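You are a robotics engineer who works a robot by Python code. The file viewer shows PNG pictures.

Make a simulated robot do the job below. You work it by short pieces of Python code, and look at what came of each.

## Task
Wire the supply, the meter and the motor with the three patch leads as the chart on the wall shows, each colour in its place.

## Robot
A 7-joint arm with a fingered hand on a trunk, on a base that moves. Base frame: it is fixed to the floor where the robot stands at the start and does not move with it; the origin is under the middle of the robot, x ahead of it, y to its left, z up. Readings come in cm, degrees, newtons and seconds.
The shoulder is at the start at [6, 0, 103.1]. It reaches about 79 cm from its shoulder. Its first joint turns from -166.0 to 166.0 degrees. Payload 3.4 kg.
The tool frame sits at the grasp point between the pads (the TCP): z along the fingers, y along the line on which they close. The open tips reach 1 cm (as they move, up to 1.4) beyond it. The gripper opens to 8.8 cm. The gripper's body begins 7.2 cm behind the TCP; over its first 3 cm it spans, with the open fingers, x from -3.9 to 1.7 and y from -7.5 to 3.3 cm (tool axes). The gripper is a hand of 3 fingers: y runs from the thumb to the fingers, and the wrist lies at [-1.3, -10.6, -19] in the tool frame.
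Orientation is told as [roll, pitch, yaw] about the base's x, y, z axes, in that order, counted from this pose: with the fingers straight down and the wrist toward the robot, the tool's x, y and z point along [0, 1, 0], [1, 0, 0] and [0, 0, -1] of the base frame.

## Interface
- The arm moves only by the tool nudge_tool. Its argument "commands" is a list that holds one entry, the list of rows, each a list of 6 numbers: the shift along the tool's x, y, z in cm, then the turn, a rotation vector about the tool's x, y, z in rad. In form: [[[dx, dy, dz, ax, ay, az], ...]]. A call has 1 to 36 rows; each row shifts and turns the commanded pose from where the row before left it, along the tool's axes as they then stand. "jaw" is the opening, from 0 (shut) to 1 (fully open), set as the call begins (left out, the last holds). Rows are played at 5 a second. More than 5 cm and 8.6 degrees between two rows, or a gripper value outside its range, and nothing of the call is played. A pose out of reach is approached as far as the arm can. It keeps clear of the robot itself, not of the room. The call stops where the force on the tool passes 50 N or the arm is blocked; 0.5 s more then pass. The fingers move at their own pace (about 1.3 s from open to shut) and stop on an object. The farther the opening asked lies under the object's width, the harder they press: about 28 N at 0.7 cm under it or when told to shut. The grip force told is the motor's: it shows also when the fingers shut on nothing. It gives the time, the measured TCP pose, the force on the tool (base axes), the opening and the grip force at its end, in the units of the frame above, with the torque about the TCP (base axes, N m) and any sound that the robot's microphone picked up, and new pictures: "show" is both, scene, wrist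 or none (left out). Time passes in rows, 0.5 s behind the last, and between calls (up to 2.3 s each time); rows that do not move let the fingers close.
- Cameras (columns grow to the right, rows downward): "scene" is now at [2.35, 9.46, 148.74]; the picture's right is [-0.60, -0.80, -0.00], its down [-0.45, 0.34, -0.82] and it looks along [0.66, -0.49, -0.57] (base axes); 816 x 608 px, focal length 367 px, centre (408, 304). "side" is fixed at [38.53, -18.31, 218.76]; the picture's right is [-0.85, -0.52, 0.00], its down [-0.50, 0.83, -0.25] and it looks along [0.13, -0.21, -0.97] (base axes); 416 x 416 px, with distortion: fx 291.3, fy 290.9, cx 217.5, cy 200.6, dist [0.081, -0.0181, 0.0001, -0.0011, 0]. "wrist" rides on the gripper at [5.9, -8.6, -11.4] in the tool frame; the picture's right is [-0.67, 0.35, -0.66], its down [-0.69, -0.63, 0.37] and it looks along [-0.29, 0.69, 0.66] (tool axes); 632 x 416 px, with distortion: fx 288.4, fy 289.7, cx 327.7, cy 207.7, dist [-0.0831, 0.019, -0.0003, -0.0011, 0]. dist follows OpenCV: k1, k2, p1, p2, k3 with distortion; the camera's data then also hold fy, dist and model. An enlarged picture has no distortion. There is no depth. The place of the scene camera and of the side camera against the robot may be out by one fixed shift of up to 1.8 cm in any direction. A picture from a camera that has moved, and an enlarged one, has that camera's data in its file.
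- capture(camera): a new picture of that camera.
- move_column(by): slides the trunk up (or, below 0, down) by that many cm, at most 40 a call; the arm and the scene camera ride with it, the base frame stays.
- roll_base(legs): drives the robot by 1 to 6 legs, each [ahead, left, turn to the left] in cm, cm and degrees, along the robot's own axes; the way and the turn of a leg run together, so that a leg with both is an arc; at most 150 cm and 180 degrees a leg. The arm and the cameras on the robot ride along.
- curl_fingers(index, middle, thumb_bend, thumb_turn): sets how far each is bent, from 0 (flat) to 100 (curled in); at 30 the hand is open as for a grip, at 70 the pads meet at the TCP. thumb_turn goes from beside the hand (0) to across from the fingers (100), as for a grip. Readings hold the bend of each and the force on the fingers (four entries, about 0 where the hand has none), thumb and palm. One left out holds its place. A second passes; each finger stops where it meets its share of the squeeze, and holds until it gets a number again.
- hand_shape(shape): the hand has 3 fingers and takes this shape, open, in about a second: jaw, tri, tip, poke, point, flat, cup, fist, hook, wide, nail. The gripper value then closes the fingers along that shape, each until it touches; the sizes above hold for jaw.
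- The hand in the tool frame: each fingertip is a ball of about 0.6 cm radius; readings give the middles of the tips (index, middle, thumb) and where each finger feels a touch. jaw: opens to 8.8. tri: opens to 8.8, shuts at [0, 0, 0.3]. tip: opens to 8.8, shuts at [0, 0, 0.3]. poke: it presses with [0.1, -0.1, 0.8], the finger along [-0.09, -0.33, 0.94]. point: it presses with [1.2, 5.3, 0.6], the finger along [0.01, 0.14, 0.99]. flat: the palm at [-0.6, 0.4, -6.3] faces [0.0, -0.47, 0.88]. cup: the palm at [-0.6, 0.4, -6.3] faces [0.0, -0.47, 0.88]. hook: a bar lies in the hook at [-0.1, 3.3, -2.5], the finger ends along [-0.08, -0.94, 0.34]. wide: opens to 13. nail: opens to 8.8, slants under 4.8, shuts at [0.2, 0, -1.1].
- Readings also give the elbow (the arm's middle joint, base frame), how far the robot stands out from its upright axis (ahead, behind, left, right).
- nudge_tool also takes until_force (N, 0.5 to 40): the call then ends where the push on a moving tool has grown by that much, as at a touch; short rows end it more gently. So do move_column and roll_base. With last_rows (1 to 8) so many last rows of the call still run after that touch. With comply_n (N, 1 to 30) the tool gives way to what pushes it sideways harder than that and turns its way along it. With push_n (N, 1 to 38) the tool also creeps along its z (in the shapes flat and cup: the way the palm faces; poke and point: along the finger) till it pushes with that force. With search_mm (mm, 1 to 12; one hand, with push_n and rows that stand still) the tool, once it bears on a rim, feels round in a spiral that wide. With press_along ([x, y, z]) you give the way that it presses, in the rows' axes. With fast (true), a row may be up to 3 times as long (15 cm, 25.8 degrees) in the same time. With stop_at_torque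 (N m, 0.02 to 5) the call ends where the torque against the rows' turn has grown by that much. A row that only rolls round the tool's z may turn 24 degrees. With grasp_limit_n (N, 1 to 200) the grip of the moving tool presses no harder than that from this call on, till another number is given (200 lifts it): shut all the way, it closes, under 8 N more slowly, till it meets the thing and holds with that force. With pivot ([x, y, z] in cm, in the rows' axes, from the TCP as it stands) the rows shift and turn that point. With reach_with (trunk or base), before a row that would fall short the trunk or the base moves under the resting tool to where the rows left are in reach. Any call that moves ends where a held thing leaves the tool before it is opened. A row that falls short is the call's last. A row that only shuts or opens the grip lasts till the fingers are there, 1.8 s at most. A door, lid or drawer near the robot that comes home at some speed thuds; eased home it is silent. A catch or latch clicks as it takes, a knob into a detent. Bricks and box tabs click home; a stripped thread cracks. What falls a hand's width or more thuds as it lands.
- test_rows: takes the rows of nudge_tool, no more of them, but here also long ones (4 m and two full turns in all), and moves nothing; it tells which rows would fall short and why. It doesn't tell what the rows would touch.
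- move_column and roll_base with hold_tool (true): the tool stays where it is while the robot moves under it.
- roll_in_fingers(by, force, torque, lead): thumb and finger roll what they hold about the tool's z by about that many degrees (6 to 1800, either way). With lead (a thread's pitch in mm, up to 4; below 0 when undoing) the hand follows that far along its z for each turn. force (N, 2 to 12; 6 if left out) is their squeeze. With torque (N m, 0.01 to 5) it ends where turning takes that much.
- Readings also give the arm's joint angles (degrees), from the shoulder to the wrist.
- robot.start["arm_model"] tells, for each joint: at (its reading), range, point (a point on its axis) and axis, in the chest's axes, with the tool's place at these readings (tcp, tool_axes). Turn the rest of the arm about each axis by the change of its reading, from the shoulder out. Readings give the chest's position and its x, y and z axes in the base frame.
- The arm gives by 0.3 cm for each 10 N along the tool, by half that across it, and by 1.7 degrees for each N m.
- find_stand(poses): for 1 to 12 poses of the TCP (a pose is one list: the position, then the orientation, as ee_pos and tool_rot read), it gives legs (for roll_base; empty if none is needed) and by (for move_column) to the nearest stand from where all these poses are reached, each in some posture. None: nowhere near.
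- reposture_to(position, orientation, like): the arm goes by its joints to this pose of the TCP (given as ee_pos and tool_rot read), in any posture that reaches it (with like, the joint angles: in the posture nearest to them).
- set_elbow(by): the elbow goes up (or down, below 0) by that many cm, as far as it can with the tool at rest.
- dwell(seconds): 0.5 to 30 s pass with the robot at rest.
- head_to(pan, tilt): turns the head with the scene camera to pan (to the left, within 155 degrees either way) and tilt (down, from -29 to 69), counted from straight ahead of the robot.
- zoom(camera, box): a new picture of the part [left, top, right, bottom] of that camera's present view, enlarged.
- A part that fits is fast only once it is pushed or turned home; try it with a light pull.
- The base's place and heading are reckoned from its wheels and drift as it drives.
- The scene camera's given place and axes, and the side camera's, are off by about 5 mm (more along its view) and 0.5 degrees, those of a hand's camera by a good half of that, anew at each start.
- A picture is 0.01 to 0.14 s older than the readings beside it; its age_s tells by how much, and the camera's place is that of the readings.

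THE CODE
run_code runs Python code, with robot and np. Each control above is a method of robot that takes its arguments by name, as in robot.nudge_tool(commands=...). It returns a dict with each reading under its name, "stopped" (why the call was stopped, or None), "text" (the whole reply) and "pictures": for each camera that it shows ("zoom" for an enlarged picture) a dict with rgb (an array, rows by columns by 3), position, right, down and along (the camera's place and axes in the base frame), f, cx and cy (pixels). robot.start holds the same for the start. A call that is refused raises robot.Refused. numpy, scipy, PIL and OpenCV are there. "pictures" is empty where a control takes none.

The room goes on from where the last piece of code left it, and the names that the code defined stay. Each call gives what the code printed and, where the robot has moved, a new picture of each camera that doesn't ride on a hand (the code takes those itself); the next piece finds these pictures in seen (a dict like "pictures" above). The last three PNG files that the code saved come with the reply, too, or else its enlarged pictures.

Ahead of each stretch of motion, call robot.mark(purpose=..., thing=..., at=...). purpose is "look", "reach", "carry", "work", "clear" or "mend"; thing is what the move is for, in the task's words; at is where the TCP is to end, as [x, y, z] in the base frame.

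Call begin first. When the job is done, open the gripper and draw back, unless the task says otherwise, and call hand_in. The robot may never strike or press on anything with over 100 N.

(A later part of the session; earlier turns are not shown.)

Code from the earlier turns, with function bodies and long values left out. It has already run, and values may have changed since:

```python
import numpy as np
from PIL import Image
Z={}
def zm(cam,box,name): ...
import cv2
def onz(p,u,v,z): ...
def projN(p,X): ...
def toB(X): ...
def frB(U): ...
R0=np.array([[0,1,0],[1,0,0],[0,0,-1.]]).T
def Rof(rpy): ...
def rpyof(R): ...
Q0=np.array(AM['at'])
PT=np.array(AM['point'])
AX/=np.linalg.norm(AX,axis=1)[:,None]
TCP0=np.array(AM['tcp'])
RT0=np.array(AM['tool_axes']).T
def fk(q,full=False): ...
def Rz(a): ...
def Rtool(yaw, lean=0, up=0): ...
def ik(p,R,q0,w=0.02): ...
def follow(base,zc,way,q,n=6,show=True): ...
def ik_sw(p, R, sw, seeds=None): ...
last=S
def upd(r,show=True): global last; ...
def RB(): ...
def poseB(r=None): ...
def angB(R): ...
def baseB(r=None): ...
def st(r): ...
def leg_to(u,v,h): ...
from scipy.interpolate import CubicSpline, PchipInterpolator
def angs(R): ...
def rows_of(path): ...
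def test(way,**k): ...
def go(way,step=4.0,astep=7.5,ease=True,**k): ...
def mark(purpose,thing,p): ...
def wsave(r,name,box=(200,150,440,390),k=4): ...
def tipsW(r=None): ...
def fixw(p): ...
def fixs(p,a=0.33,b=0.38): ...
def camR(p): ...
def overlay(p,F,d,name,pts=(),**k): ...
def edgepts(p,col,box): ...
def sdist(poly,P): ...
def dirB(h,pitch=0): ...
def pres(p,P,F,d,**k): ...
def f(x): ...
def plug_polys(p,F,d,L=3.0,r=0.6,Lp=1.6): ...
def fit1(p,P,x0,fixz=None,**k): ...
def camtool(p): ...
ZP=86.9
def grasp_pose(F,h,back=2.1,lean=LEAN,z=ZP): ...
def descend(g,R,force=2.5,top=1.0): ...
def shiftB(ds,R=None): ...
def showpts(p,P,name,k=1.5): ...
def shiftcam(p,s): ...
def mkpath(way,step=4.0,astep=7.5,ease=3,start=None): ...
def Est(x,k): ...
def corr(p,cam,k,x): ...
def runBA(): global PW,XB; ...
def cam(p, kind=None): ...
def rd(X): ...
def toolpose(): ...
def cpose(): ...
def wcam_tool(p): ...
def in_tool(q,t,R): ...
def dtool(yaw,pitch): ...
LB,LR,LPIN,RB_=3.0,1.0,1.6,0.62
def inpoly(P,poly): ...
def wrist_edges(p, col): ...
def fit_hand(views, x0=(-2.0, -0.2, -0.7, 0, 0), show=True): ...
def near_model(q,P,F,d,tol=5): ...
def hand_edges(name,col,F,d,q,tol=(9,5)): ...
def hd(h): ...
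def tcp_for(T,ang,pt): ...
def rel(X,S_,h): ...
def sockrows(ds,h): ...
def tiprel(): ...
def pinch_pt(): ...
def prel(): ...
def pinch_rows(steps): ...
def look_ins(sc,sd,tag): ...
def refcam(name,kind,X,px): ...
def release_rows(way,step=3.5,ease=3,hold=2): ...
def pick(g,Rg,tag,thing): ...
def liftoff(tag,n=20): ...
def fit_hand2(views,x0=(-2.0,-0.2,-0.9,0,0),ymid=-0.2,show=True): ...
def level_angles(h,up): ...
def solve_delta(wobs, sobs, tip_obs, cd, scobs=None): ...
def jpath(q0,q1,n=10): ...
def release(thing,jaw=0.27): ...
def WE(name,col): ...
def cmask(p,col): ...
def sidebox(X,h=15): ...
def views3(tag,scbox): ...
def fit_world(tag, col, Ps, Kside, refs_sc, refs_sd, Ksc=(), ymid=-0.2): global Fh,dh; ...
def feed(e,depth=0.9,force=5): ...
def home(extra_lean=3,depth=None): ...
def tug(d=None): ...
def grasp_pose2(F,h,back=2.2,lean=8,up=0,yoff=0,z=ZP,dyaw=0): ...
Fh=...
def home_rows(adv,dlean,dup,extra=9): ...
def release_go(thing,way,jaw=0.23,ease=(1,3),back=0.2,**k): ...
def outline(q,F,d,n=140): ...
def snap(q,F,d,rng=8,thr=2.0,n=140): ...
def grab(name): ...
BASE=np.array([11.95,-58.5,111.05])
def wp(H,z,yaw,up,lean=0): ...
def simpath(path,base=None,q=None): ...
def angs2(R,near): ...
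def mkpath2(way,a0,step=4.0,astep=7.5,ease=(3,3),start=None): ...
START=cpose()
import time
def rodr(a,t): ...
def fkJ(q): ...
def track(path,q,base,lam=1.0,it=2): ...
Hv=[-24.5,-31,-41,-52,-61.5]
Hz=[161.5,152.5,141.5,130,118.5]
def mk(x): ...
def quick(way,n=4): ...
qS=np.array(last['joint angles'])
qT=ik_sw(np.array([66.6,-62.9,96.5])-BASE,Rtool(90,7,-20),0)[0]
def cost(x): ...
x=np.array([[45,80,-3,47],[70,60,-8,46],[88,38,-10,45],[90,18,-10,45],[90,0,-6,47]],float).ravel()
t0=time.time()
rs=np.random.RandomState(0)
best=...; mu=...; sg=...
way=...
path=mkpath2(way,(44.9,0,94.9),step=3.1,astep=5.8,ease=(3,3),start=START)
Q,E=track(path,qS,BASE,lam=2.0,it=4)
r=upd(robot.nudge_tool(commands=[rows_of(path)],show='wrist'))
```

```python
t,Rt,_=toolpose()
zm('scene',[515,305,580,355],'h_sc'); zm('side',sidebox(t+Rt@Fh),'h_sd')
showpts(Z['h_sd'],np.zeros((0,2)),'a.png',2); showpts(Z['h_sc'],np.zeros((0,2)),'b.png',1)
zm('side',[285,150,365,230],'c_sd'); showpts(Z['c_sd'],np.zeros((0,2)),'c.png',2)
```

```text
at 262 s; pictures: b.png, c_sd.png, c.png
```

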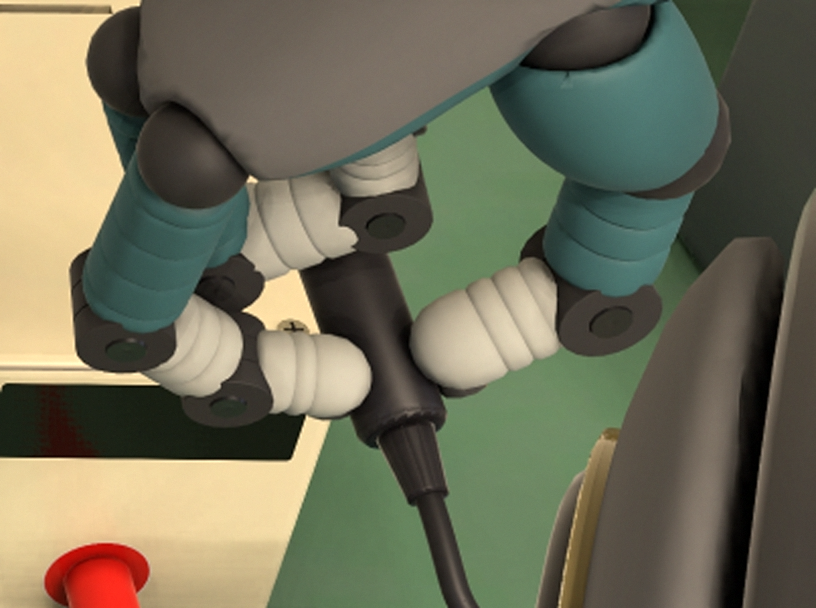

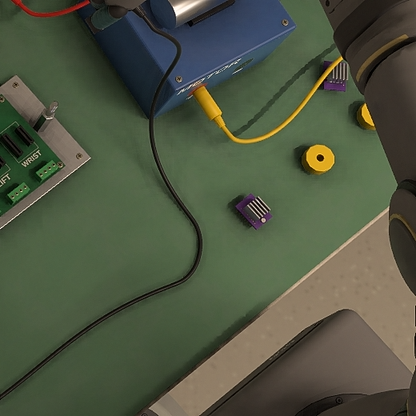

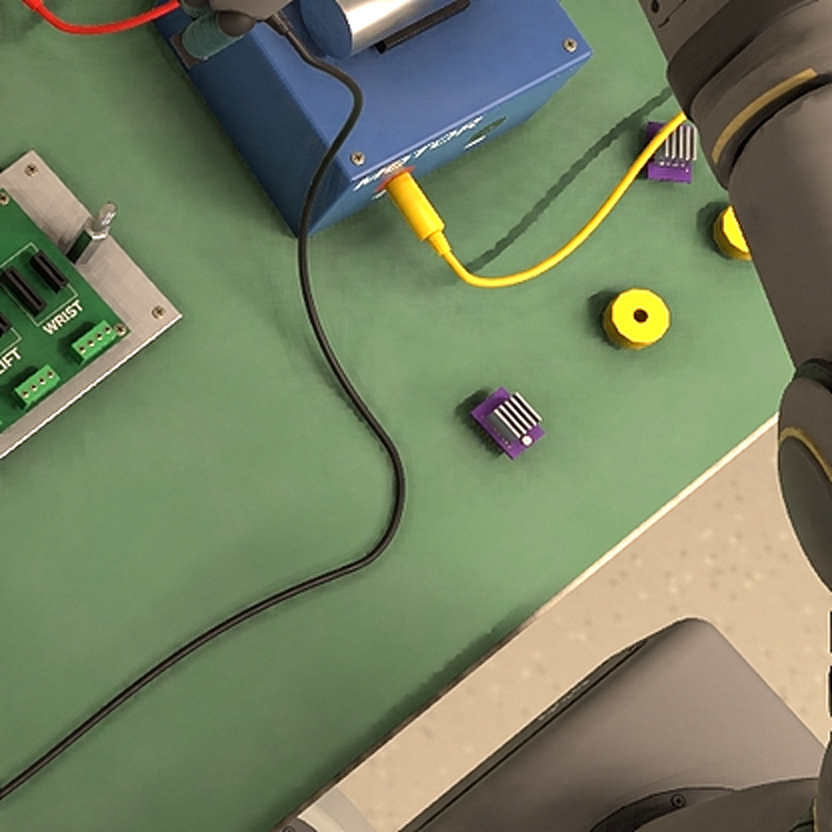

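```python
def fitk(tag,x0,sc_K=(),sd_K=(),ymid=-0.17,use_sc=True,scmask=None):
    t,Rt,_=toolpose(); qw=wcam_tool(Z[tag]); qs=in_tool(cam('h_sc','scene'),t,Rt); qd=in_tool(cam('h_sd','side'),t,Rt)
    return qw,qs,qd
qw,qs,qd=fitk('w58z3',None)
Pw=np.array([(140,148),(162,104),(180,172),(205,195),(200,114),(240,128),(275,124),(213,222),(232,241),(400,185),(440,208),(485,237),(392,324),(420,338),(448,353)],float)
Ps=np.array([(302,275),(312,305),(322,328),(352,420),(362,438),(393,272),(403,300),(411,320),(441,400),(445,420),(408,498),(446,488),(393,472),(441,455)],float)
Fh,dh=fit_hand2([(qw,Pw,[(-4.0,151,125)],0.02),(qs,Ps,[(-4.0,427,495)],0.12)],x0=(-1.9,-0.2,-1.5,0,22),ymid=-0.17)
print(pinch_pt())
showpts(Z['h_sd'],np.zeros((0,2)),'a.png',2)
```

```text
front [-2.011  0.046 -1.383] yaw,pitch [ 5.4   17.157] tip [-3.533  0.19  -1.855] offs [ 0.001 -0.001  0.013  0.038] sd [0.034 0.047 0.073 0.348 0.615] cost 10.775067431457753
[ 0.1   -0.154 -0.729]
at 262 s; pictures: fit.png, a.png
```

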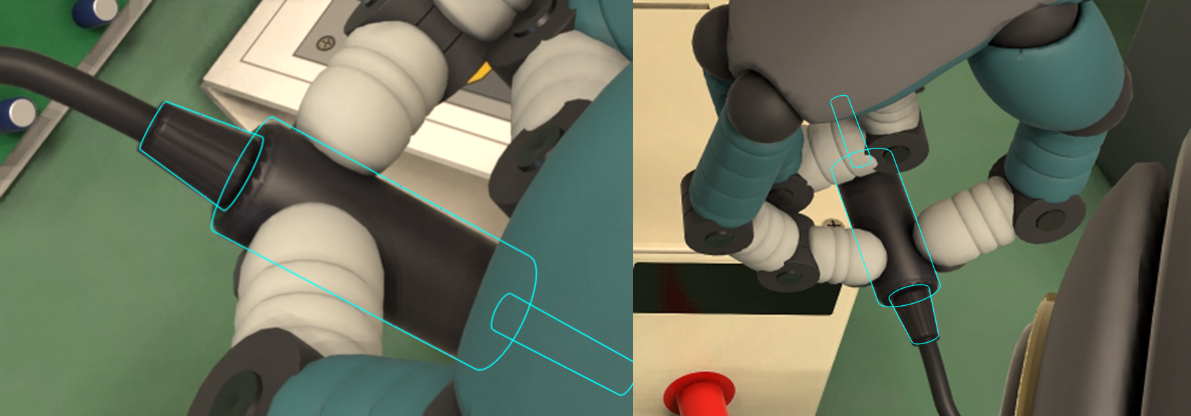

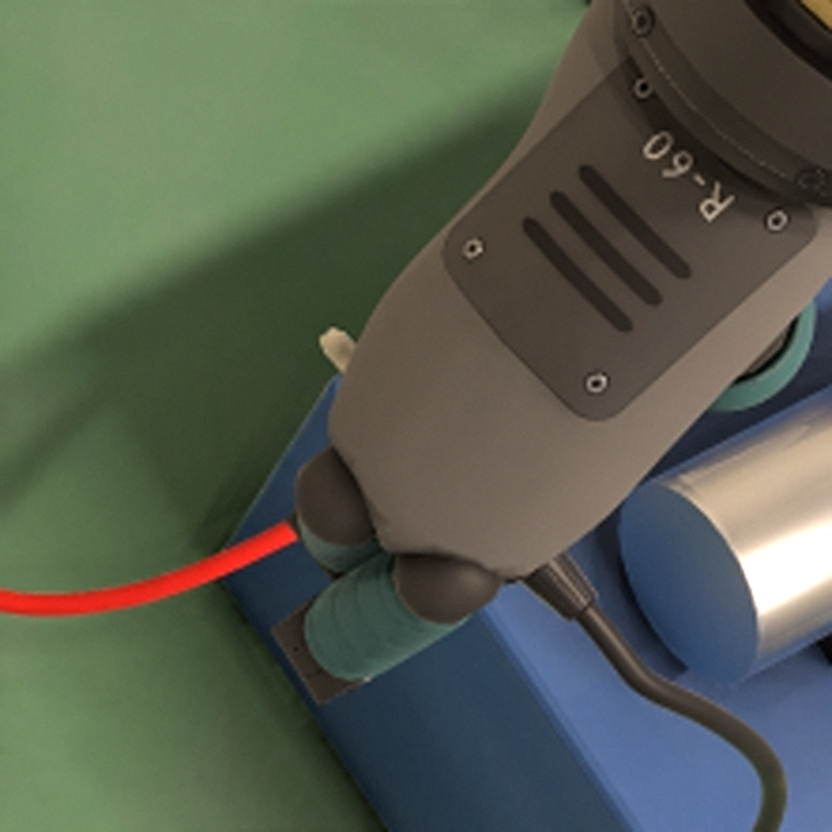

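```python
cs=cam(seen['scene'],'scene')
print('stand corner',toB(onz(cs,467,380,86.3)),'pcb BR',toB(onz(cs,513,390,86.8)),rd(PW['pcbBR']))
CP=toB(cs['position']); print(CP)
SOCK=np.array([71.75,-62.54,89.70]); HS=0.1
def segd(a,b,c,d):
    s=np.linspace(0,1,40)[:,None]; A=a+(b-a)*s; B=c+(d-c)*s; return np.linalg.norm(A[:,None]-B[None],axis=2).min()
gs=np.array([66.2,-61.4,85.85]); As=(86,8,-5)
print('camera at',gs+Rtool(*As)@[5.9,-8.6,-11.4])
for sw in (0,15,25,35):
    for nm,p,A in (('down',gs,As),('ins',np.array([67.3,-62.6,88.7]),(90,6,-15)),('home',np.array([70.3,-62.6,88.7]),(90,8,-15))):
        for x in ik_sw(p-BASE,Rtool(*A),sw):
            P=fk(x,True)[2]+BASE; print(sw,nm,x.round(0),P[3].round(0),'sight clear',round(segd(CP,p,P[3],P[5]),1))
pre=gs+[0,-0.3,8]
qe=ik_sw(pre-BASE,Rtool(*As),20)[0]; jpath(np.array(last['joint angles']),qe)
```

```text
stand corner [ 66.325 -54.735  86.3  ] pcb BR [ 63.458 -64.471  86.8  ] [ 62.3   -63.259  86.956]
[ 15.987 -43.166 155.132]
camera at [ 58.255 -68.518  97.028]
0 down [  14.   52.    0.   81.   42.   54. -131.] [ 40. -64. 124.] sight clear 12.4
0 ins [  11.   50.    0.   75.   27.   57. -119.] [ 40. -63. 125.] sight clear 10.4
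0 home [  11.   55.    0.   66.   27.   59. -118.] [ 41. -63. 123.] sight clear 10.0
15 down [  27.   54.   19.   81.   24.   49. -121.] [ 39. -68. 124.] sight clear 15.1
15 ins [  24.   52.   19.   75.    9.   54. -110.] [ 39. -66. 125.] sight clear 12.9
15 home [  21.   57.   18.   66.   10.   57. -110.] [ 40. -66. 123.] sight clear 12.2
25 down [  35.   56.   30.   81.   11.   47. -114.] [ 38. -70. 123.] sight clear 15.6
25 ins [  31.   55.   31.   75.   -3.   54. -103.] [ 39. -69. 124.] sight clear 13.8
25 home [  27.   59.   29.   66.   -2.   56. -104.] [ 40. -68. 122.] sight clear 13.0
35 down [  42.   61.   41.   81.   -3.   47. -105.] [ 37. -73. 122.] sight clear 15.7
35 ins [ 37.  59.  42.  75. -15.  55. -96.] [ 38. -71. 122.] sight clear 14.2
35 ins [ 38.  59.  43.  75. 164. -55.  85.] [ 38. -71. 122.] sight clear 14.2
35 home [ 33.  63.  40.  66. -14.  57. -98.] [ 40. -70. 121.] sight clear 13.5
   [ 59.2 -64.6 108.6] [ 90.   2. -14.] elb [ 31. -58. 134.]
   [ 59.8 -64.7 106.3] [ 90.   1. -15.] elb [ 32. -58. 133.]
   [ 60.4 -64.7 104. ] [ 90.  -0. -15.] elb [ 33. -59. 132.]
   [ 60.9 -64.7 101.9] [ 91.  -1. -15.] elb [ 34. -60. 132.]
   [ 61.5 -64.5  99.9] [ 91.  -1. -15.] elb [ 35. -61. 131.]
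   [ 62.  -64.2  98.1] [ 91.  -0. -14.] elb [ 35. -62. 130.]
   [ 62.6 -63.8  96.5] [ 90.   0. -13.] elb [ 36. -63. 130.]
   [ 63.3 -63.3  95.3] [ 90.   2. -11.] elb [ 36. -65. 129.]
   [ 64.1 -62.7  94.4] [ 89.   3. -10.] elb [ 36. -66. 128.]
   [ 65.1 -62.2  93.9] [87.  5. -7.] elb [ 36. -67. 128.]
   [ 66.2 -61.7  93.9] [86.  8. -5.] elb [ 36. -69. 127.]
at 262 s; pictures: none, as the robot has not moved
```

```python
pre=gs+[0,-0.3,7]
qe=ik_sw(pre-BASE,Rtool(*As),8)[0]; print(qe.round(0))
mark('mend','black lead: set the tilted plug down to grip it anew',gs)
r=upd(robot.reposture_to(position=[float(x) for x in frB(pre)],orientation=[float(x) for x in rpyof(RB()@Rtool(*As))],like=[float(x) for x in qe]))
print(r['finger forces'],r.get('touch'),angs(cpose()[1]))
assert r['finger forces'][0]>4
r=descend(gs,Rtool(*As),force=3,top=1.6); wsave(r,'w59'); print(cpose()[0],r['finger forces'],r.get('touch'))
zm('wrist',[285,222,365,302],'w59z3'); zm('scene',[470,345,550,405],'h_sc')
```

```text
[  23.   44.   12.   82.   30.   58. -120.]
t 264.2 stop the held thing left the tool; the commanded pose is now the measured one | B [ 66.091 -61.756  93.06 ] xaxis [-0.99   0.053 -0.133] zaxis [ 0.128 -0.102 -0.987] | F(B) [-0.434 -0.267 -1.2  ] gap 0.0 gf 19.0
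   q [22.9, 43.6, 12.9, 81.5, 28.2, 58.2, -118.8] elb [ 37.037 -66.138 127.66 ] chest [ 12.052 -58.492 110.79 ] -0.5121478588171406
[0.1, 0.0, 0.1, 0.0, 0.1, 0.0] None [86.241  7.688 -5.322]
Traceback (most recent call last):
  File "code161", line 6, in <module>
    assert r['finger forces'][0]>4
           ^^^^^^^^^^^^^^^^^^^^^^^
AssertionError
at 264 s; pictures: scene, side
```

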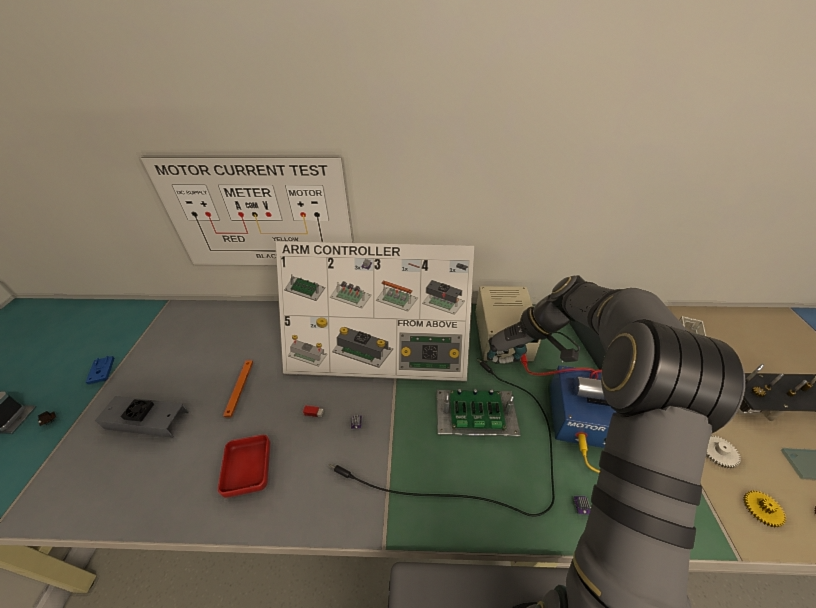

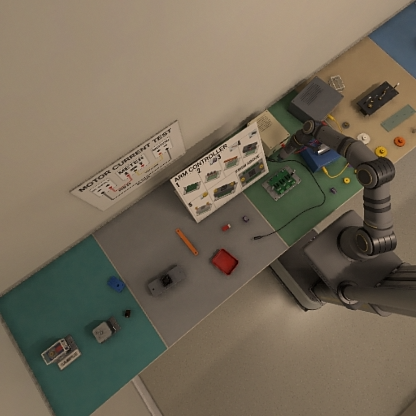

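```python
print(last['text'])
zm('scene',[455,340,535,400],'k_sc'); showpts(Z['k_sc'],np.zeros((0,2)),'a.png',1)
r=robot.capture(camera='wrist'); Z['w60']=r['pictures']['wrist']; showpts(Z['w60'],np.zeros((0,2)),'b.png',1.5)
zm('side',[255,125,305,175],'k_sd'); showpts(Z['k_sd'],np.zeros((0,2)),'c.png',2)
```

```text
t: 264.2
ee_pos: [40.56, -80.85, 93.06]
tool_rot: [-7.7, 5.4, 65.9]
force: [-0.5, -0.1, -1.2]
wrist_torque: [-0.01, 0.03, 0.03]
finger_gap: 0.0
grasp_force: 19.0
shape: nail
bend: [77.0, 100.0, 53.0, 100.0]
finger forces: [0.1, 0.0, 0.1, 0.0, 0.1, 0.0]
fingertips: [[0.42, 0.14, -1.2], [-0.64, -0.26, -5.02], [0.23, -0.66, -1.26]]
joint angles: [22.9, 43.6, 12.9, 81.5, 28.2, 58.2, -118.8]
elbow: [11.79, -74.88, 127.66]
trunk travel left (down, up): [-58.2, 0.8]
robot x, y, heading: [-8.78, -59.26, -20.9]
stands out: [58.2, 27.6, 27.2, 27.1]
chest position: [-8.99, -59.04, 110.79]
chest axes: [[0.9347, -0.3553, 0.0], [0.3553, 0.9347, -0.0003], [0.0001, 0.0003, 1.0]]
head pan, tilt: [1.9, 42.1]
stopped: the held thing left the tool; the commanded pose is now the measured one
at 264 s; pictures: b.png, k_sd.png, c.png
```

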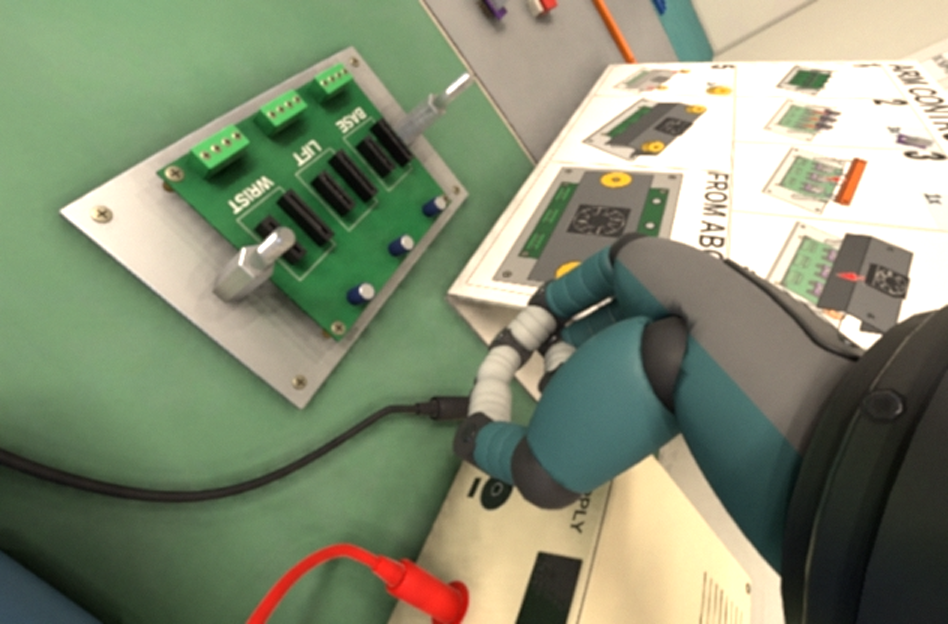

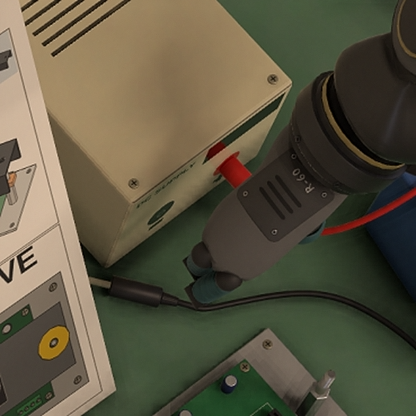

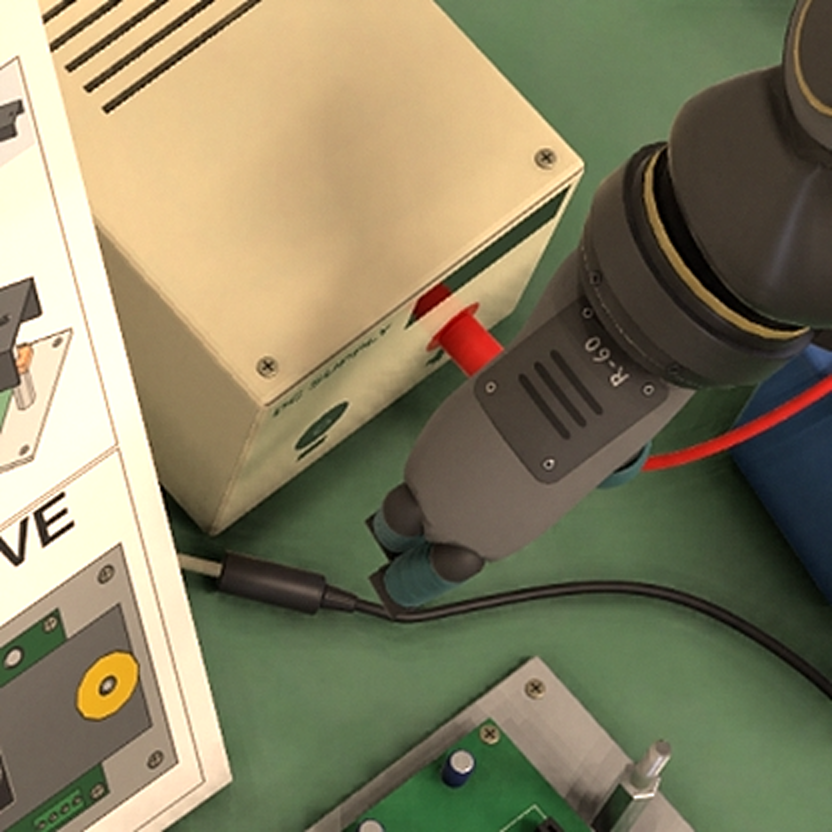

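```python
zm('wrist',[250,235,350,301],'w60z')
cd=refcam('k_sd','side',frB(np.array([72.60,-59.915,95.65])),(133.5,183))
K={nm:toB(onz(cd,u/2,v/2,ZP)) for nm,(u,v) in dict(front=(221,570),rear=(324,596),rel=(356,604)).items()}; print(K)
d=K['front']-K['rel']; h=np.degrees(np.arctan2(d[1],d[0])); print(h,np.linalg.norm(d))
print('supply corner',toB(onz(cd,107,267,86.3)),'stand corner',toB(onz(cd,115.5,390,86.3)),'socket',toB(onz(cd,161,214,89.7)))
PL=np.r_[K['front'][:2],ZP,h]
q=cam('w60z','wrist'); overlay(q,frB(PL[:3]),dirB(PL[3]),'a.png',L=LB,r=RB_)
q=cam('k_sc','scene'); overlay(q,frB(PL[:3]),dirB(PL[3]),'b.png',L=LB,r=RB_)
```

```text
{'front': array([ 70.732, -58.531,  86.9  ]), 'rear': array([ 68.268, -60.339,  86.9  ]), 'rel': array([ 67.506, -60.901,  86.9  ])}
36.30665430809835 4.002843534734699
supply corner [ 71.844 -59.352  86.3  ] stand corner [ 65.762 -54.749  86.3  ] socket [ 71.638 -62.522  89.7  ]
at 264 s; pictures: w60z.png, a.png, b.png
```

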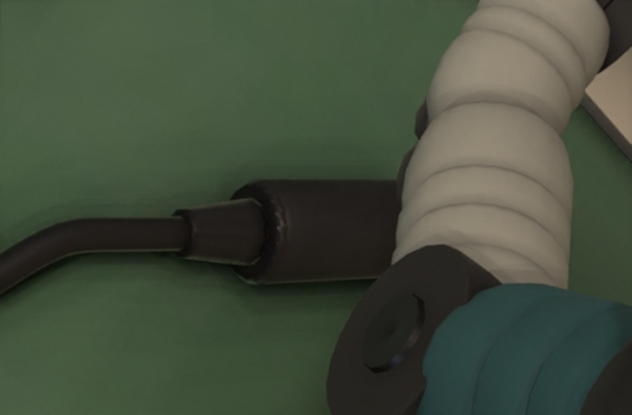

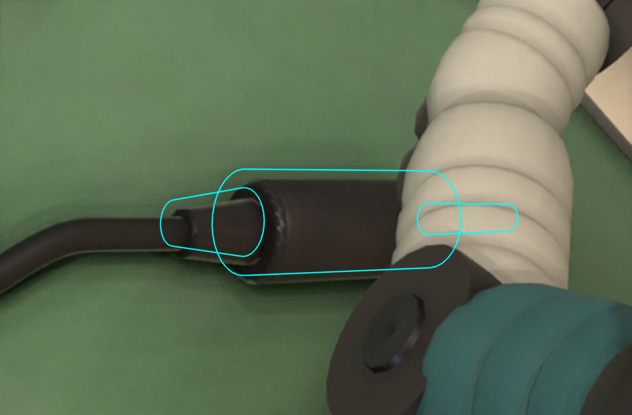

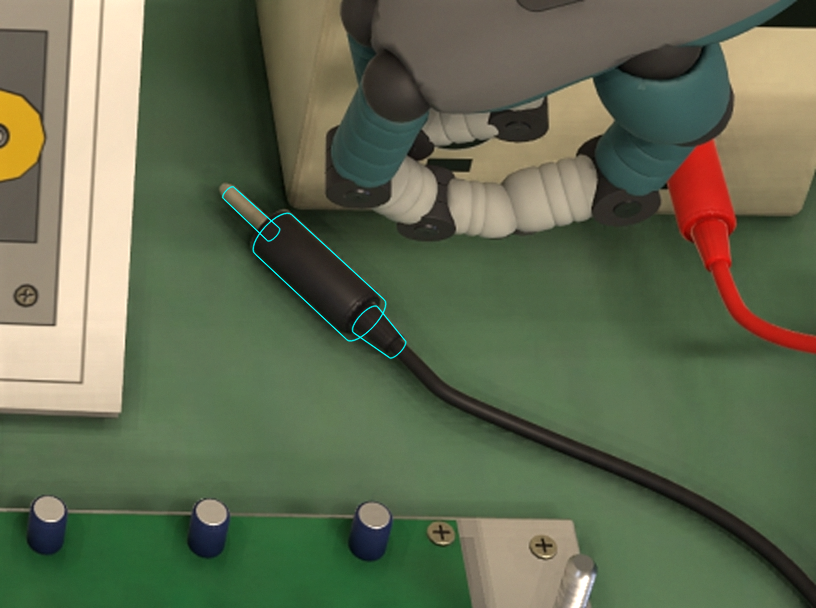

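```python
q=cam('w60z','wrist'); x=PL.copy()
P=np.array([(270,180),(330,180),(390,181),(260,284),(320,281),(380,278),(200,207),(225,203),(200,261),(225,264),(173,218),(175,250)],float)
xw,e=fit1(q,P,x,fixz=ZP,r=RB_,L=LB); print('wrist',xw,e)
qs=cam('k_sc','scene'); print('scene tip/rel',toB(onz(qs,223,185,ZP)),toB(onz(qs,398,349,ZP)))
def hand_spheres(gap=2.0):
    o=(gap-0.6)/2
    S=[]
    def seg(a,ra,b,rb,nm,n=4):
        for s in np.linspace(0,1,n): S.append((nm,np.array(a)*(1-s)+np.array(b)*s,ra*(1-s)+rb*s))
    seg((0.25,0.9+o,-1.0),0.6,(0.25,2.25+o,-1.2),0.65,'index'); seg((0.25,2.25+o,-1.2),0.65,(0.3,3.7+o*.6,-2.9),0.75,'index'); seg((0.3,3.7+o*.6,-2.9),0.75,(0.4,3.3,-6.1),0.8,'index')
    seg((-1.0,2.4+o*.5,-2.2),0.75,(-0.9,2.5,-5.2),0.8,'middle'); seg((-1.0,2.4+o*.5,-2.2),0.75,(-0.8,0.4,-2.9),0.65,'middle'); seg((-0.8,0.4,-2.9),0.65,(-0.75,-0.3,-4.3),0.6,'middle')
    seg((0.2,-1.05-o,-1.08),0.62,(0.2,-2.6-o,-1.4),0.72,'thumb'); seg((0.2,-2.6-o,-1.4),0.72,(0.2,-4.0-o*.5,-4.9),0.95,'thumb'); seg((0.2,-4.0-o*.5,-4.9),1.0,(0,-3.4,-7.5),1.5,'thenar')
    seg((-0.5,2.0,-6.3),1.3,(-0.7,-2.5,-9.3),1.9,'palm')
    for a in np.linspace(0,2*np.pi,12,endpoint=False): S.append(('ring',np.array([-0.6,-5.6,-11.3])+3.0*(np.cos(a)*np.array([1,0,0])+np.sin(a)*np.array([0,-0.866,0.5])),0.5))
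    S.append(('camera',np.array([6.2,-9.2,-12.1]),2.4))
    return S
def boxd(X,c,h,half,z1,z0=86.28):
    d=Rz(-h)@(X-np.r_[c,0]); e=np.array([abs(d[0])-half[0],abs(d[1])-half[1],X[2]-z1]); return np.linalg.norm(np.maximum(e,0))+min(e.max(),0)
def capd(X,a,b,r):
    a=np.array(a);b=np.array(b); s=np.clip((X-a)@(b-a)/((b-a)@(b-a)),0,1); return np.linalg.norm(X-a-s*(b-a))-r
OBS={'supply':lambda X:boxd(X,(71.75+8,-65.0),0.1,(8,5.9),95.65),
 'motor':lambda X:boxd(X,(57.37,-78.08),-9.9,(6.35,6.35),94.05),
 'cyl':lambda X:capd(X,(58.2,-75.5,96),(56.8,-83,96),1.8),
 'stand':lambda X:capd(X,(65.9,-54.5,86.3),(81.4,-54.5,112),0.2),
 'pcb':lambda X:boxd(X,(57.9,-55.7),0,(5.1,8.1),86.8),'board':lambda X:boxd(X,(58,-55.8),0,(4.3,5.6),88.9),
 'standoff':lambda X:capd(X,(58.1,-61.9,86.5),(58.1,-61.9,92.4),0.5),
 'redplug':lambda X:capd(X,(71.75,-67.53,89.7),(68.7,-67.53,89.7),0.62),
 'redcable':lambda X:min(capd(X,(68.7,-67.53,89.7),(66,-67.9,89.8),0.3),capd(X,(66,-67.9,89.8),(63.5,-72.5,94.2),0.2),capd(X,(63.5,-72.5,94.3),(62,-80,94.6),0.3))}
def clear(p,R,gap=2.0,obs=None,k=4):
    out={}
    for nm,c,r in hand_spheres(gap):
        X=p+R@c
        for o,f in (obs or OBS).items(): out[(nm,o)]=min(out.get((nm,o),9),f(X)-r)
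    return [(a,b,round(float(v),2)) for (a,b),v in sorted(out.items(),key=lambda t:t[1])[:k]]
PL=np.array([(PL[0]+xw[0])/2,(PL[1]+xw[1])/2,ZP,36.3]); print(PL)
for lean,up,back,dy in [(8,-5,2.2,0),(10,-5,2.3,0),(12,-6,2.35,0),(12,-6,2.35,-4),(14,-8,2.35,0)]:
    g,Rg=grasp_pose2(PL[:2],PL[3],back=back,lean=lean,up=up,yoff=-0.15,dyaw=dy); print(lean,up,back,dy,g.round(2),clear(g,Rg))
```

```text
wrist [ 70.898 -58.56   86.9    36.338] 0.6067413354434499
scene tip/rel [ 72.16  -57.544  86.9  ] [ 67.498 -60.921  86.9  ]
[ 70.815 -58.545  86.9    36.3  ]
8 -5 2.2 0 [ 69.24 -59.62  85.87] [('thenar', 'supply', -0.1), ('thumb', 'supply', -0.05), ('palm', 'supply', 0.09), ('ring', 'supply', 0.19)]
10 -5 2.3 0 [ 69.19 -59.66  85.88] [('thenar', 'supply', 0.08), ('thumb', 'supply', 0.13), ('ring', 'supply', 0.17), ('palm', 'supply', 0.4)]
12 -6 2.35 0 [ 69.19 -59.68  85.89] [('ring', 'supply', 0.26), ('thenar', 'supply', 0.27), ('thumb', 'supply', 0.32), ('palm', 'supply', 0.76)]
12 -6 2.35 -4 [ 69.21 -59.7   85.89] [('ring', 'supply', 0.26), ('thenar', 'supply', 0.52), ('thumb', 'supply', 0.55), ('palm', 'supply', 0.88)]
14 -8 2.35 0 [ 69.24 -59.69  85.91] [('thumb', 'supply', 0.39), ('ring', 'supply', 0.46), ('thenar', 'supply', 0.46), ('palm', 'supply', 1.17)]
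at 264 s; pictures: none, as the robot has not moved
```

```python
g,Rg=grasp_pose2(PL[:2],PL[3],back=2.35,lean=12,up=-6,yoff=-0.15,dyaw=-2.5); A=tuple(angs(Rg))
way=[((67.6,-60.7,91.8),(110,11,-6)),(g+[-0.3,-0.1,3.2],A)]
path=mkpath(way,step=2,astep=6,ease=(2,2))
for p,R in path: print(p.round(1),clear(p,R,k=2))
mark('mend','black lead: pick up the fallen plug',g)
r=upd(robot.nudge_tool(commands=[rows_of(path)],jaw=0.23,grasp_limit_n=5,until_force=6,show='wrist')); wsave(r,'w61'); print(r['fingertips'],r['finger_gap'])
zm('wrist',[245,205,365,325],'w61z'); showpts(Z['w61z'],np.zeros((0,2)),'a.png',1)
zm('side',[258,128,298,168],'k_sd'); showpts(Z['k_sd'],np.zeros((0,2)),'c.png',2)
```

```text
[ 66.1 -61.8  93. ] [('middle', 'supply', 3.96), ('thumb', 'redcable', 4.63)]
[ 66.3 -61.7  93. ] [('middle', 'supply', 4.01), ('middle', 'stand', 4.64)]
[ 66.5 -61.5  92.8] [('middle', 'supply', 4.07), ('middle', 'stand', 4.39)]
[ 66.9 -61.3  92.6] [('middle', 'supply', 4.04), ('thumb', 'supply', 4.08)]
[ 67.2 -61.   92.2] [('thumb', 'supply', 3.43), ('middle', 'stand', 3.72)]
[ 67.6 -60.7  91.8] [('thumb', 'supply', 2.75), ('thenar', 'supply', 3.09)]
[ 68.1 -60.4  91. ] [('thumb', 'supply', 2.01), ('thenar', 'supply', 2.11)]
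[ 68.6 -60.   89.8] [('thenar', 'supply', 1.19), ('thumb', 'supply', 1.2)]
[ 68.9 -59.8  89.1] [('thenar', 'supply', 0.73), ('thumb', 'supply', 0.78)]
t 267.1 stop None | B [ 68.864 -59.739  89.04 ] xaxis [-0.802 -0.562 -0.203] zaxis [ 0.227  0.029 -0.974] | F(B) [-0.316 -0.01   0.7  ] gap 2.07 gf 0.0
   q [17.4, 64.8, 16.3, 52.0, 14.9, 79.4, -141.9] elb [ 42.169 -65.37  119.07 ] chest [ 12.08  -58.481 110.79 ] -0.5101121309164824
[[0.21, 1.58, -0.99], [-0.69, -0.35, -3.98], [0.21, -1.76, -1.21]] 2.07
at 267 s; pictures: scene, side, a.png, k_sd.png, c.png
```

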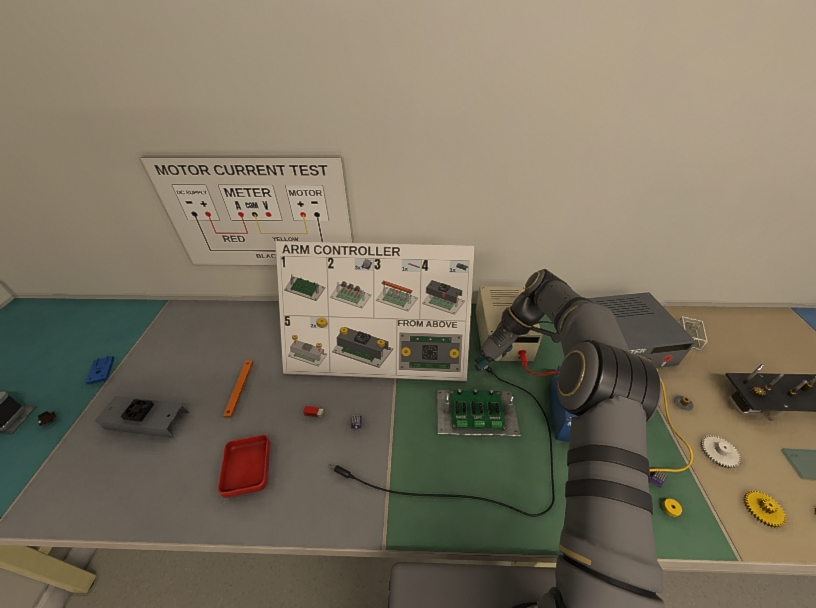

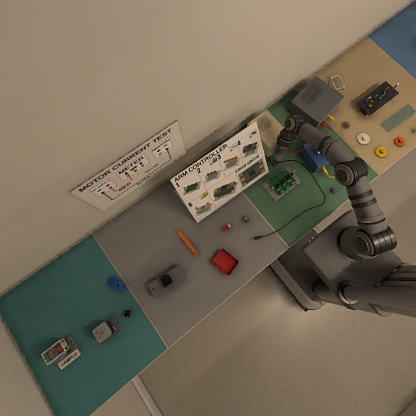

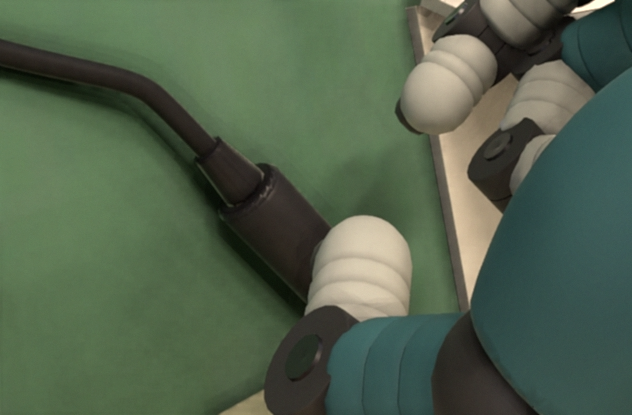

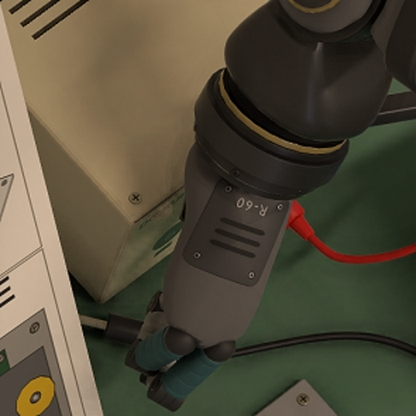

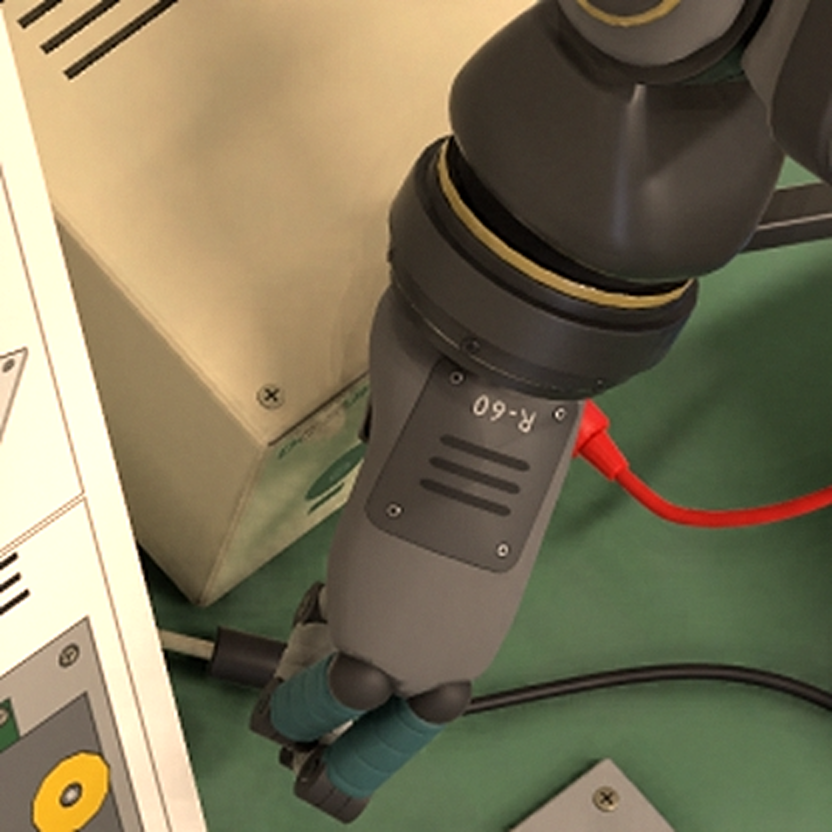

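```python
q=cam('w61z','wrist'); x=PL.copy()
for rng in (14,8,5):
    P=snap(q,frB([x[0],x[1],ZP]),dirB(x[3]),rng); P=P[(P[:,0]<325)&~((P[:,0]>300)&(P[:,1]>245))&~((P[:,0]<222)&(P[:,1]<156))&(P[:,1]<290)]
    x,e=fit1(q,P,x,fixz=ZP,r=RB_,L=LB); print(x,e,len(P))
im=overlay(q,frB([x[0],x[1],ZP]),dirB(x[3]),None,L=LB,r=RB_)
for a in P.astype(int): im[a[1],a[0]]=(255,0,255)
Image.fromarray(cv2.resize(im,None,fx=1.5,fy=1.5)).save('a.png'); print(PL)
```

```text
[ 70.966 -58.867  86.961  30.504] 3.026783502536243 73
[ 70.966 -58.867  86.961  30.504] 2.922069741954441 70
[ 70.966 -58.867  86.961  30.504] 2.0635101305166206 58
[ 70.815 -58.545  86.9    36.3  ]
at 267 s; pictures: a.png
```

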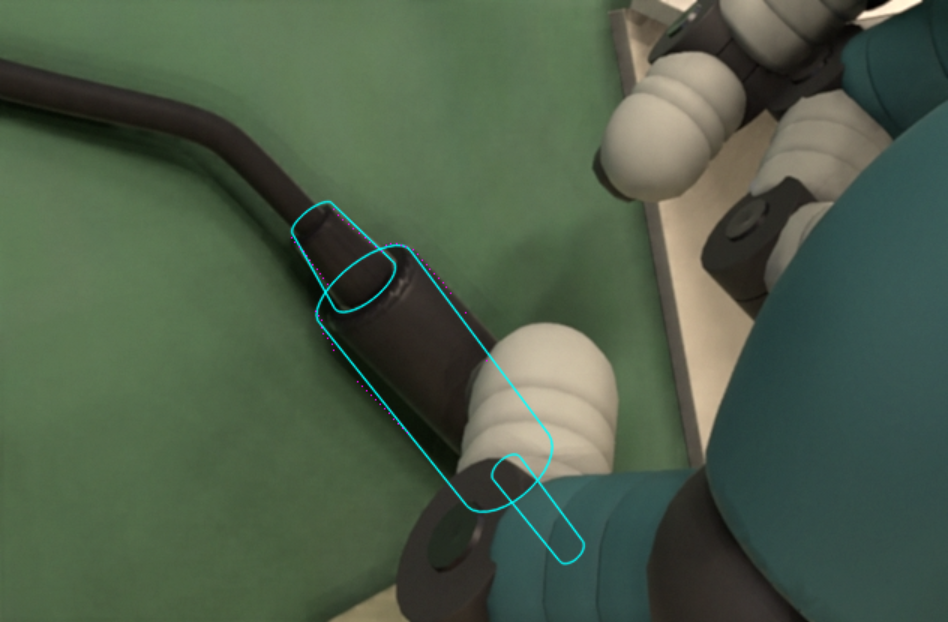

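```python
_cm=cmask if '_cm' not in globals() else _cm
def cmask(p,col):
    if col!='k': return _cm(p,col)
    im=cv2.GaussianBlur(p['rgb'],(0,0),1.0).astype(float); R,G,B=im[...,0],im[...,1],im[...,2]
    m=((R-G)/(R+G+4)>-0.035)&(G<KMAX)
    return cv2.morphologyEx(m.astype(np.uint8),cv2.MORPH_OPEN,np.ones((3,3),np.uint8))>0
KMAX=62
P=edgepts(Z['w61z'],'k',(190,135,335,300)); P=P[~((P[:,0]>298)&(P[:,1]>228))&~((P[:,0]<222)&(P[:,1]<156))&~((P[:,1]>295))]
x,e=fit1(q,P,PL,fixz=ZP,r=RB_,L=LB); print(x,e,len(P))
im=overlay(q,frB([x[0],x[1],ZP]),dirB(x[3]),None,L=LB,r=RB_)
for a in P.astype(int): im[a[1],a[0]]=(255,0,255)
Image.fromarray(cv2.resize(im,None,fx=1.5,fy=1.5)).save('a.png')
```

```text
[ 70.891 -58.357  86.888  37.414] 1.493547613674615 286
at 267 s; pictures: a.png
```

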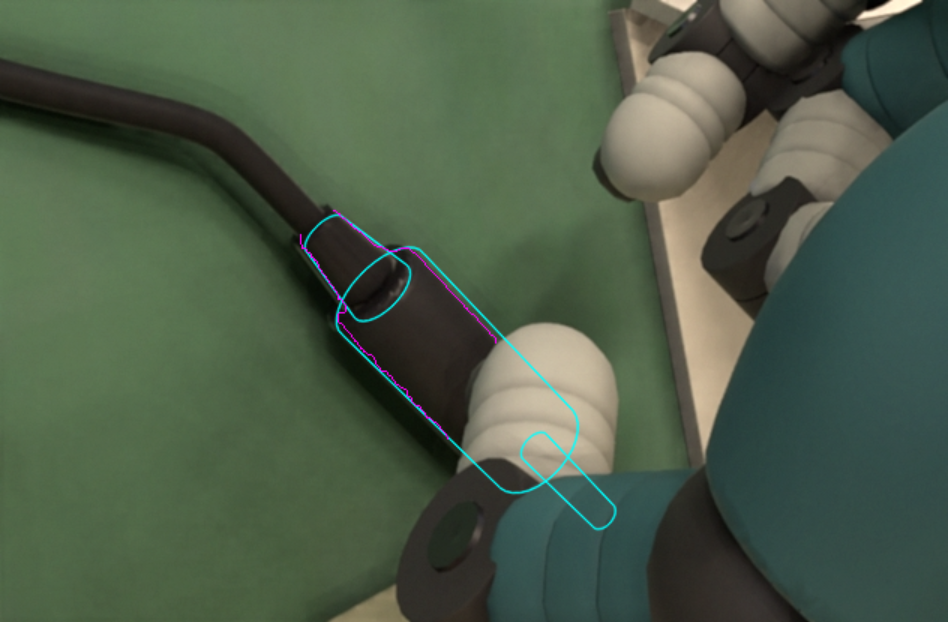

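```python
PL=np.array([70.85,-58.5,ZP,36.5])
g,Rg=grasp_pose2(PL[:2],PL[3],back=2.35,lean=12,up=-6,yoff=-0.12,dyaw=-2.0); print(g,clear(g,Rg))
mark('mend','black lead: pick up the fallen plug',g)
r=descend(g,Rg); print(cpose()[0],r['finger forces'],r.get('touch'))
assert r['stopped'] and abs(cpose()[0][2]-85.93)<0.25 and r['finger forces'][0]>0.25
r=upd(robot.nudge_tool(commands=[[[0]*6]*3],jaw=0.0,grasp_limit_n=5,push_n=3.5)); print(r['finger forces'],r['fingertips'],r.get('touch'))
zm('wrist',[285,222,365,302],'w62a')
```

```text
[ 69.253 -59.679  85.897] [('ring', 'supply', 0.26), ('thenar', 'supply', 0.33), ('thumb', 'supply', 0.38), ('palm', 'supply', 0.76)]
t 269.8 stop stopped in row 8: the force on the tool changed by as much as was asked; the commanded pose now lies on the row's line, as far along as the tool got | B [ 69.129 -59.736  86.02 ] xaxis [-0.797 -0.566 -0.214] zaxis [ 0.233  0.039 -0.972] | F(B) [0.622 0.337 1.   ] gap 2.06 gf 0.0
   q [17.1, 69.8, 16.4, 48.6, 14.5, 78.0, -143.6] elb [ 42.55  -65.794 116.83 ] chest [ 12.058 -58.479 110.79 ] -0.5101121309164824
[ 69.178 -59.741  86.048] [1.3, 0.0, 0.1, 0.1, 0.0, 0.0] [[0.55, 1.48, -0.42], None, None]
t 271.9 stop None | B [ 69.172 -59.795  85.86 ] xaxis [-0.795 -0.568 -0.214] zaxis [ 0.233  0.039 -0.972] | F(B) [0.157 1.018 4.1  ] gap 0.87 gf 4.9
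   q [17.0, 70.0, 16.4, 48.5, 14.5, 77.9, -143.6] elb [ 42.802 -65.381 116.58 ] chest [ 12.042 -58.464 110.79 ] -0.5101121309164824
[6.4, 0.0, 0.1, 0.0, 3.6, 0.0] [[0.31, 0.84, -1.13], [-0.76, -0.36, -4.87], [0.27, -1.24, -1.16]] [[0.37, 0.68, -0.81], None, [0.38, -0.74, -1.06]]
at 272 s; pictures: scene, side, w62a.png
```

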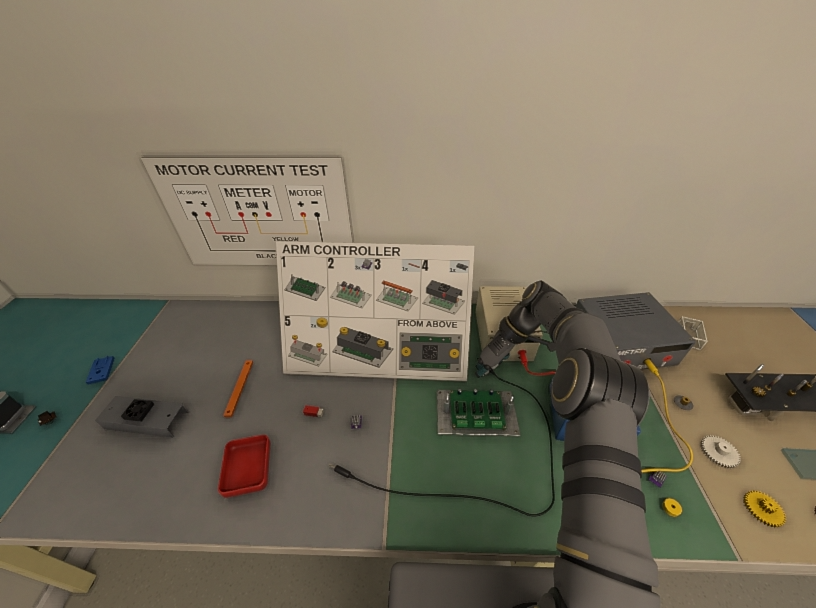

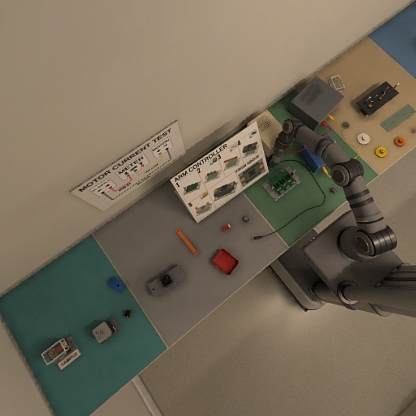

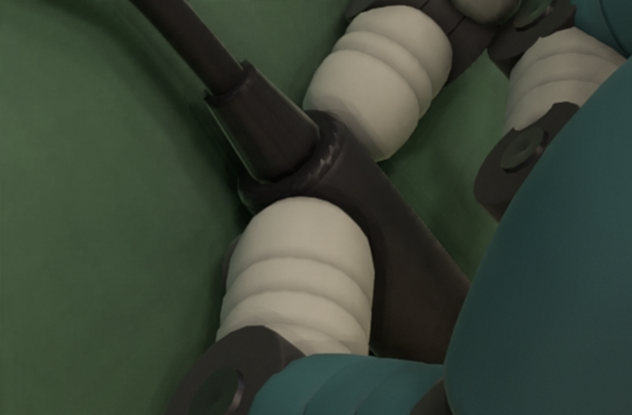

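```python
mark('mend','black lead: pick up the fallen plug',cpose()[0]+[-0.6,-0.2,2.8])
r=upd(robot.nudge_tool(commands=[shiftB([(-0.03,0,0.5),(-0.08,-0.02,0.6)])]),False); print(r['finger forces'],r.get('touch'),r['finger_gap'])
r=upd(robot.nudge_tool(commands=[shiftB([(-0.05,-0.02,0.3),(-0.1,-0.04,0.4),(-0.15,-0.06,0.5),(-0.2,-0.08,0.6)])],jaw=0.0,grasp_limit_n=20)); print(r['finger forces'],r.get('touch'))
zm('wrist',[285,222,365,302],'w63z3')
t,Rt,_=toolpose(); zm('scene',[460,338,530,390],'h_sc'); zm('side',sidebox(t+Rt@np.array([-2,0,-1])),'h_sd')
showpts(Z['h_sd'],np.zeros((0,2)),'a.png',2); showpts(Z['h_sc'],np.zeros((0,2)),'b.png',1); showpts(Z['w63z3'],np.zeros((0,2)),'c.png',1)
```

```text
[3.2, 0.0, 0.0, 0.0, 3.2, 0.1] [[0.28, 0.37, -1.0], None, [0.32, -0.78, -1.13]] 0.84
t 274.0 stop None | B [ 68.782 -59.95   88.68 ] xaxis [-0.795 -0.568 -0.214] zaxis [ 0.233  0.039 -0.972] | F(B) [-0.552 -0.524 -0.1  ] gap 0.53 gf 8.6
   q [18.2, 64.8, 16.9, 52.9, 14.6, 78.7, -143.1] elb [ 41.75  -65.706 118.83 ] chest [ 12.071 -58.485 110.79 ] -0.5101121309164824
[8.9, 0.0, 0.1, 0.0, 9.3, 0.1] [[0.1, 0.36, -0.85], None, [0.16, -0.76, -0.92]]
at 274 s; pictures: scene, side, a.png, b.png, c.png
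```

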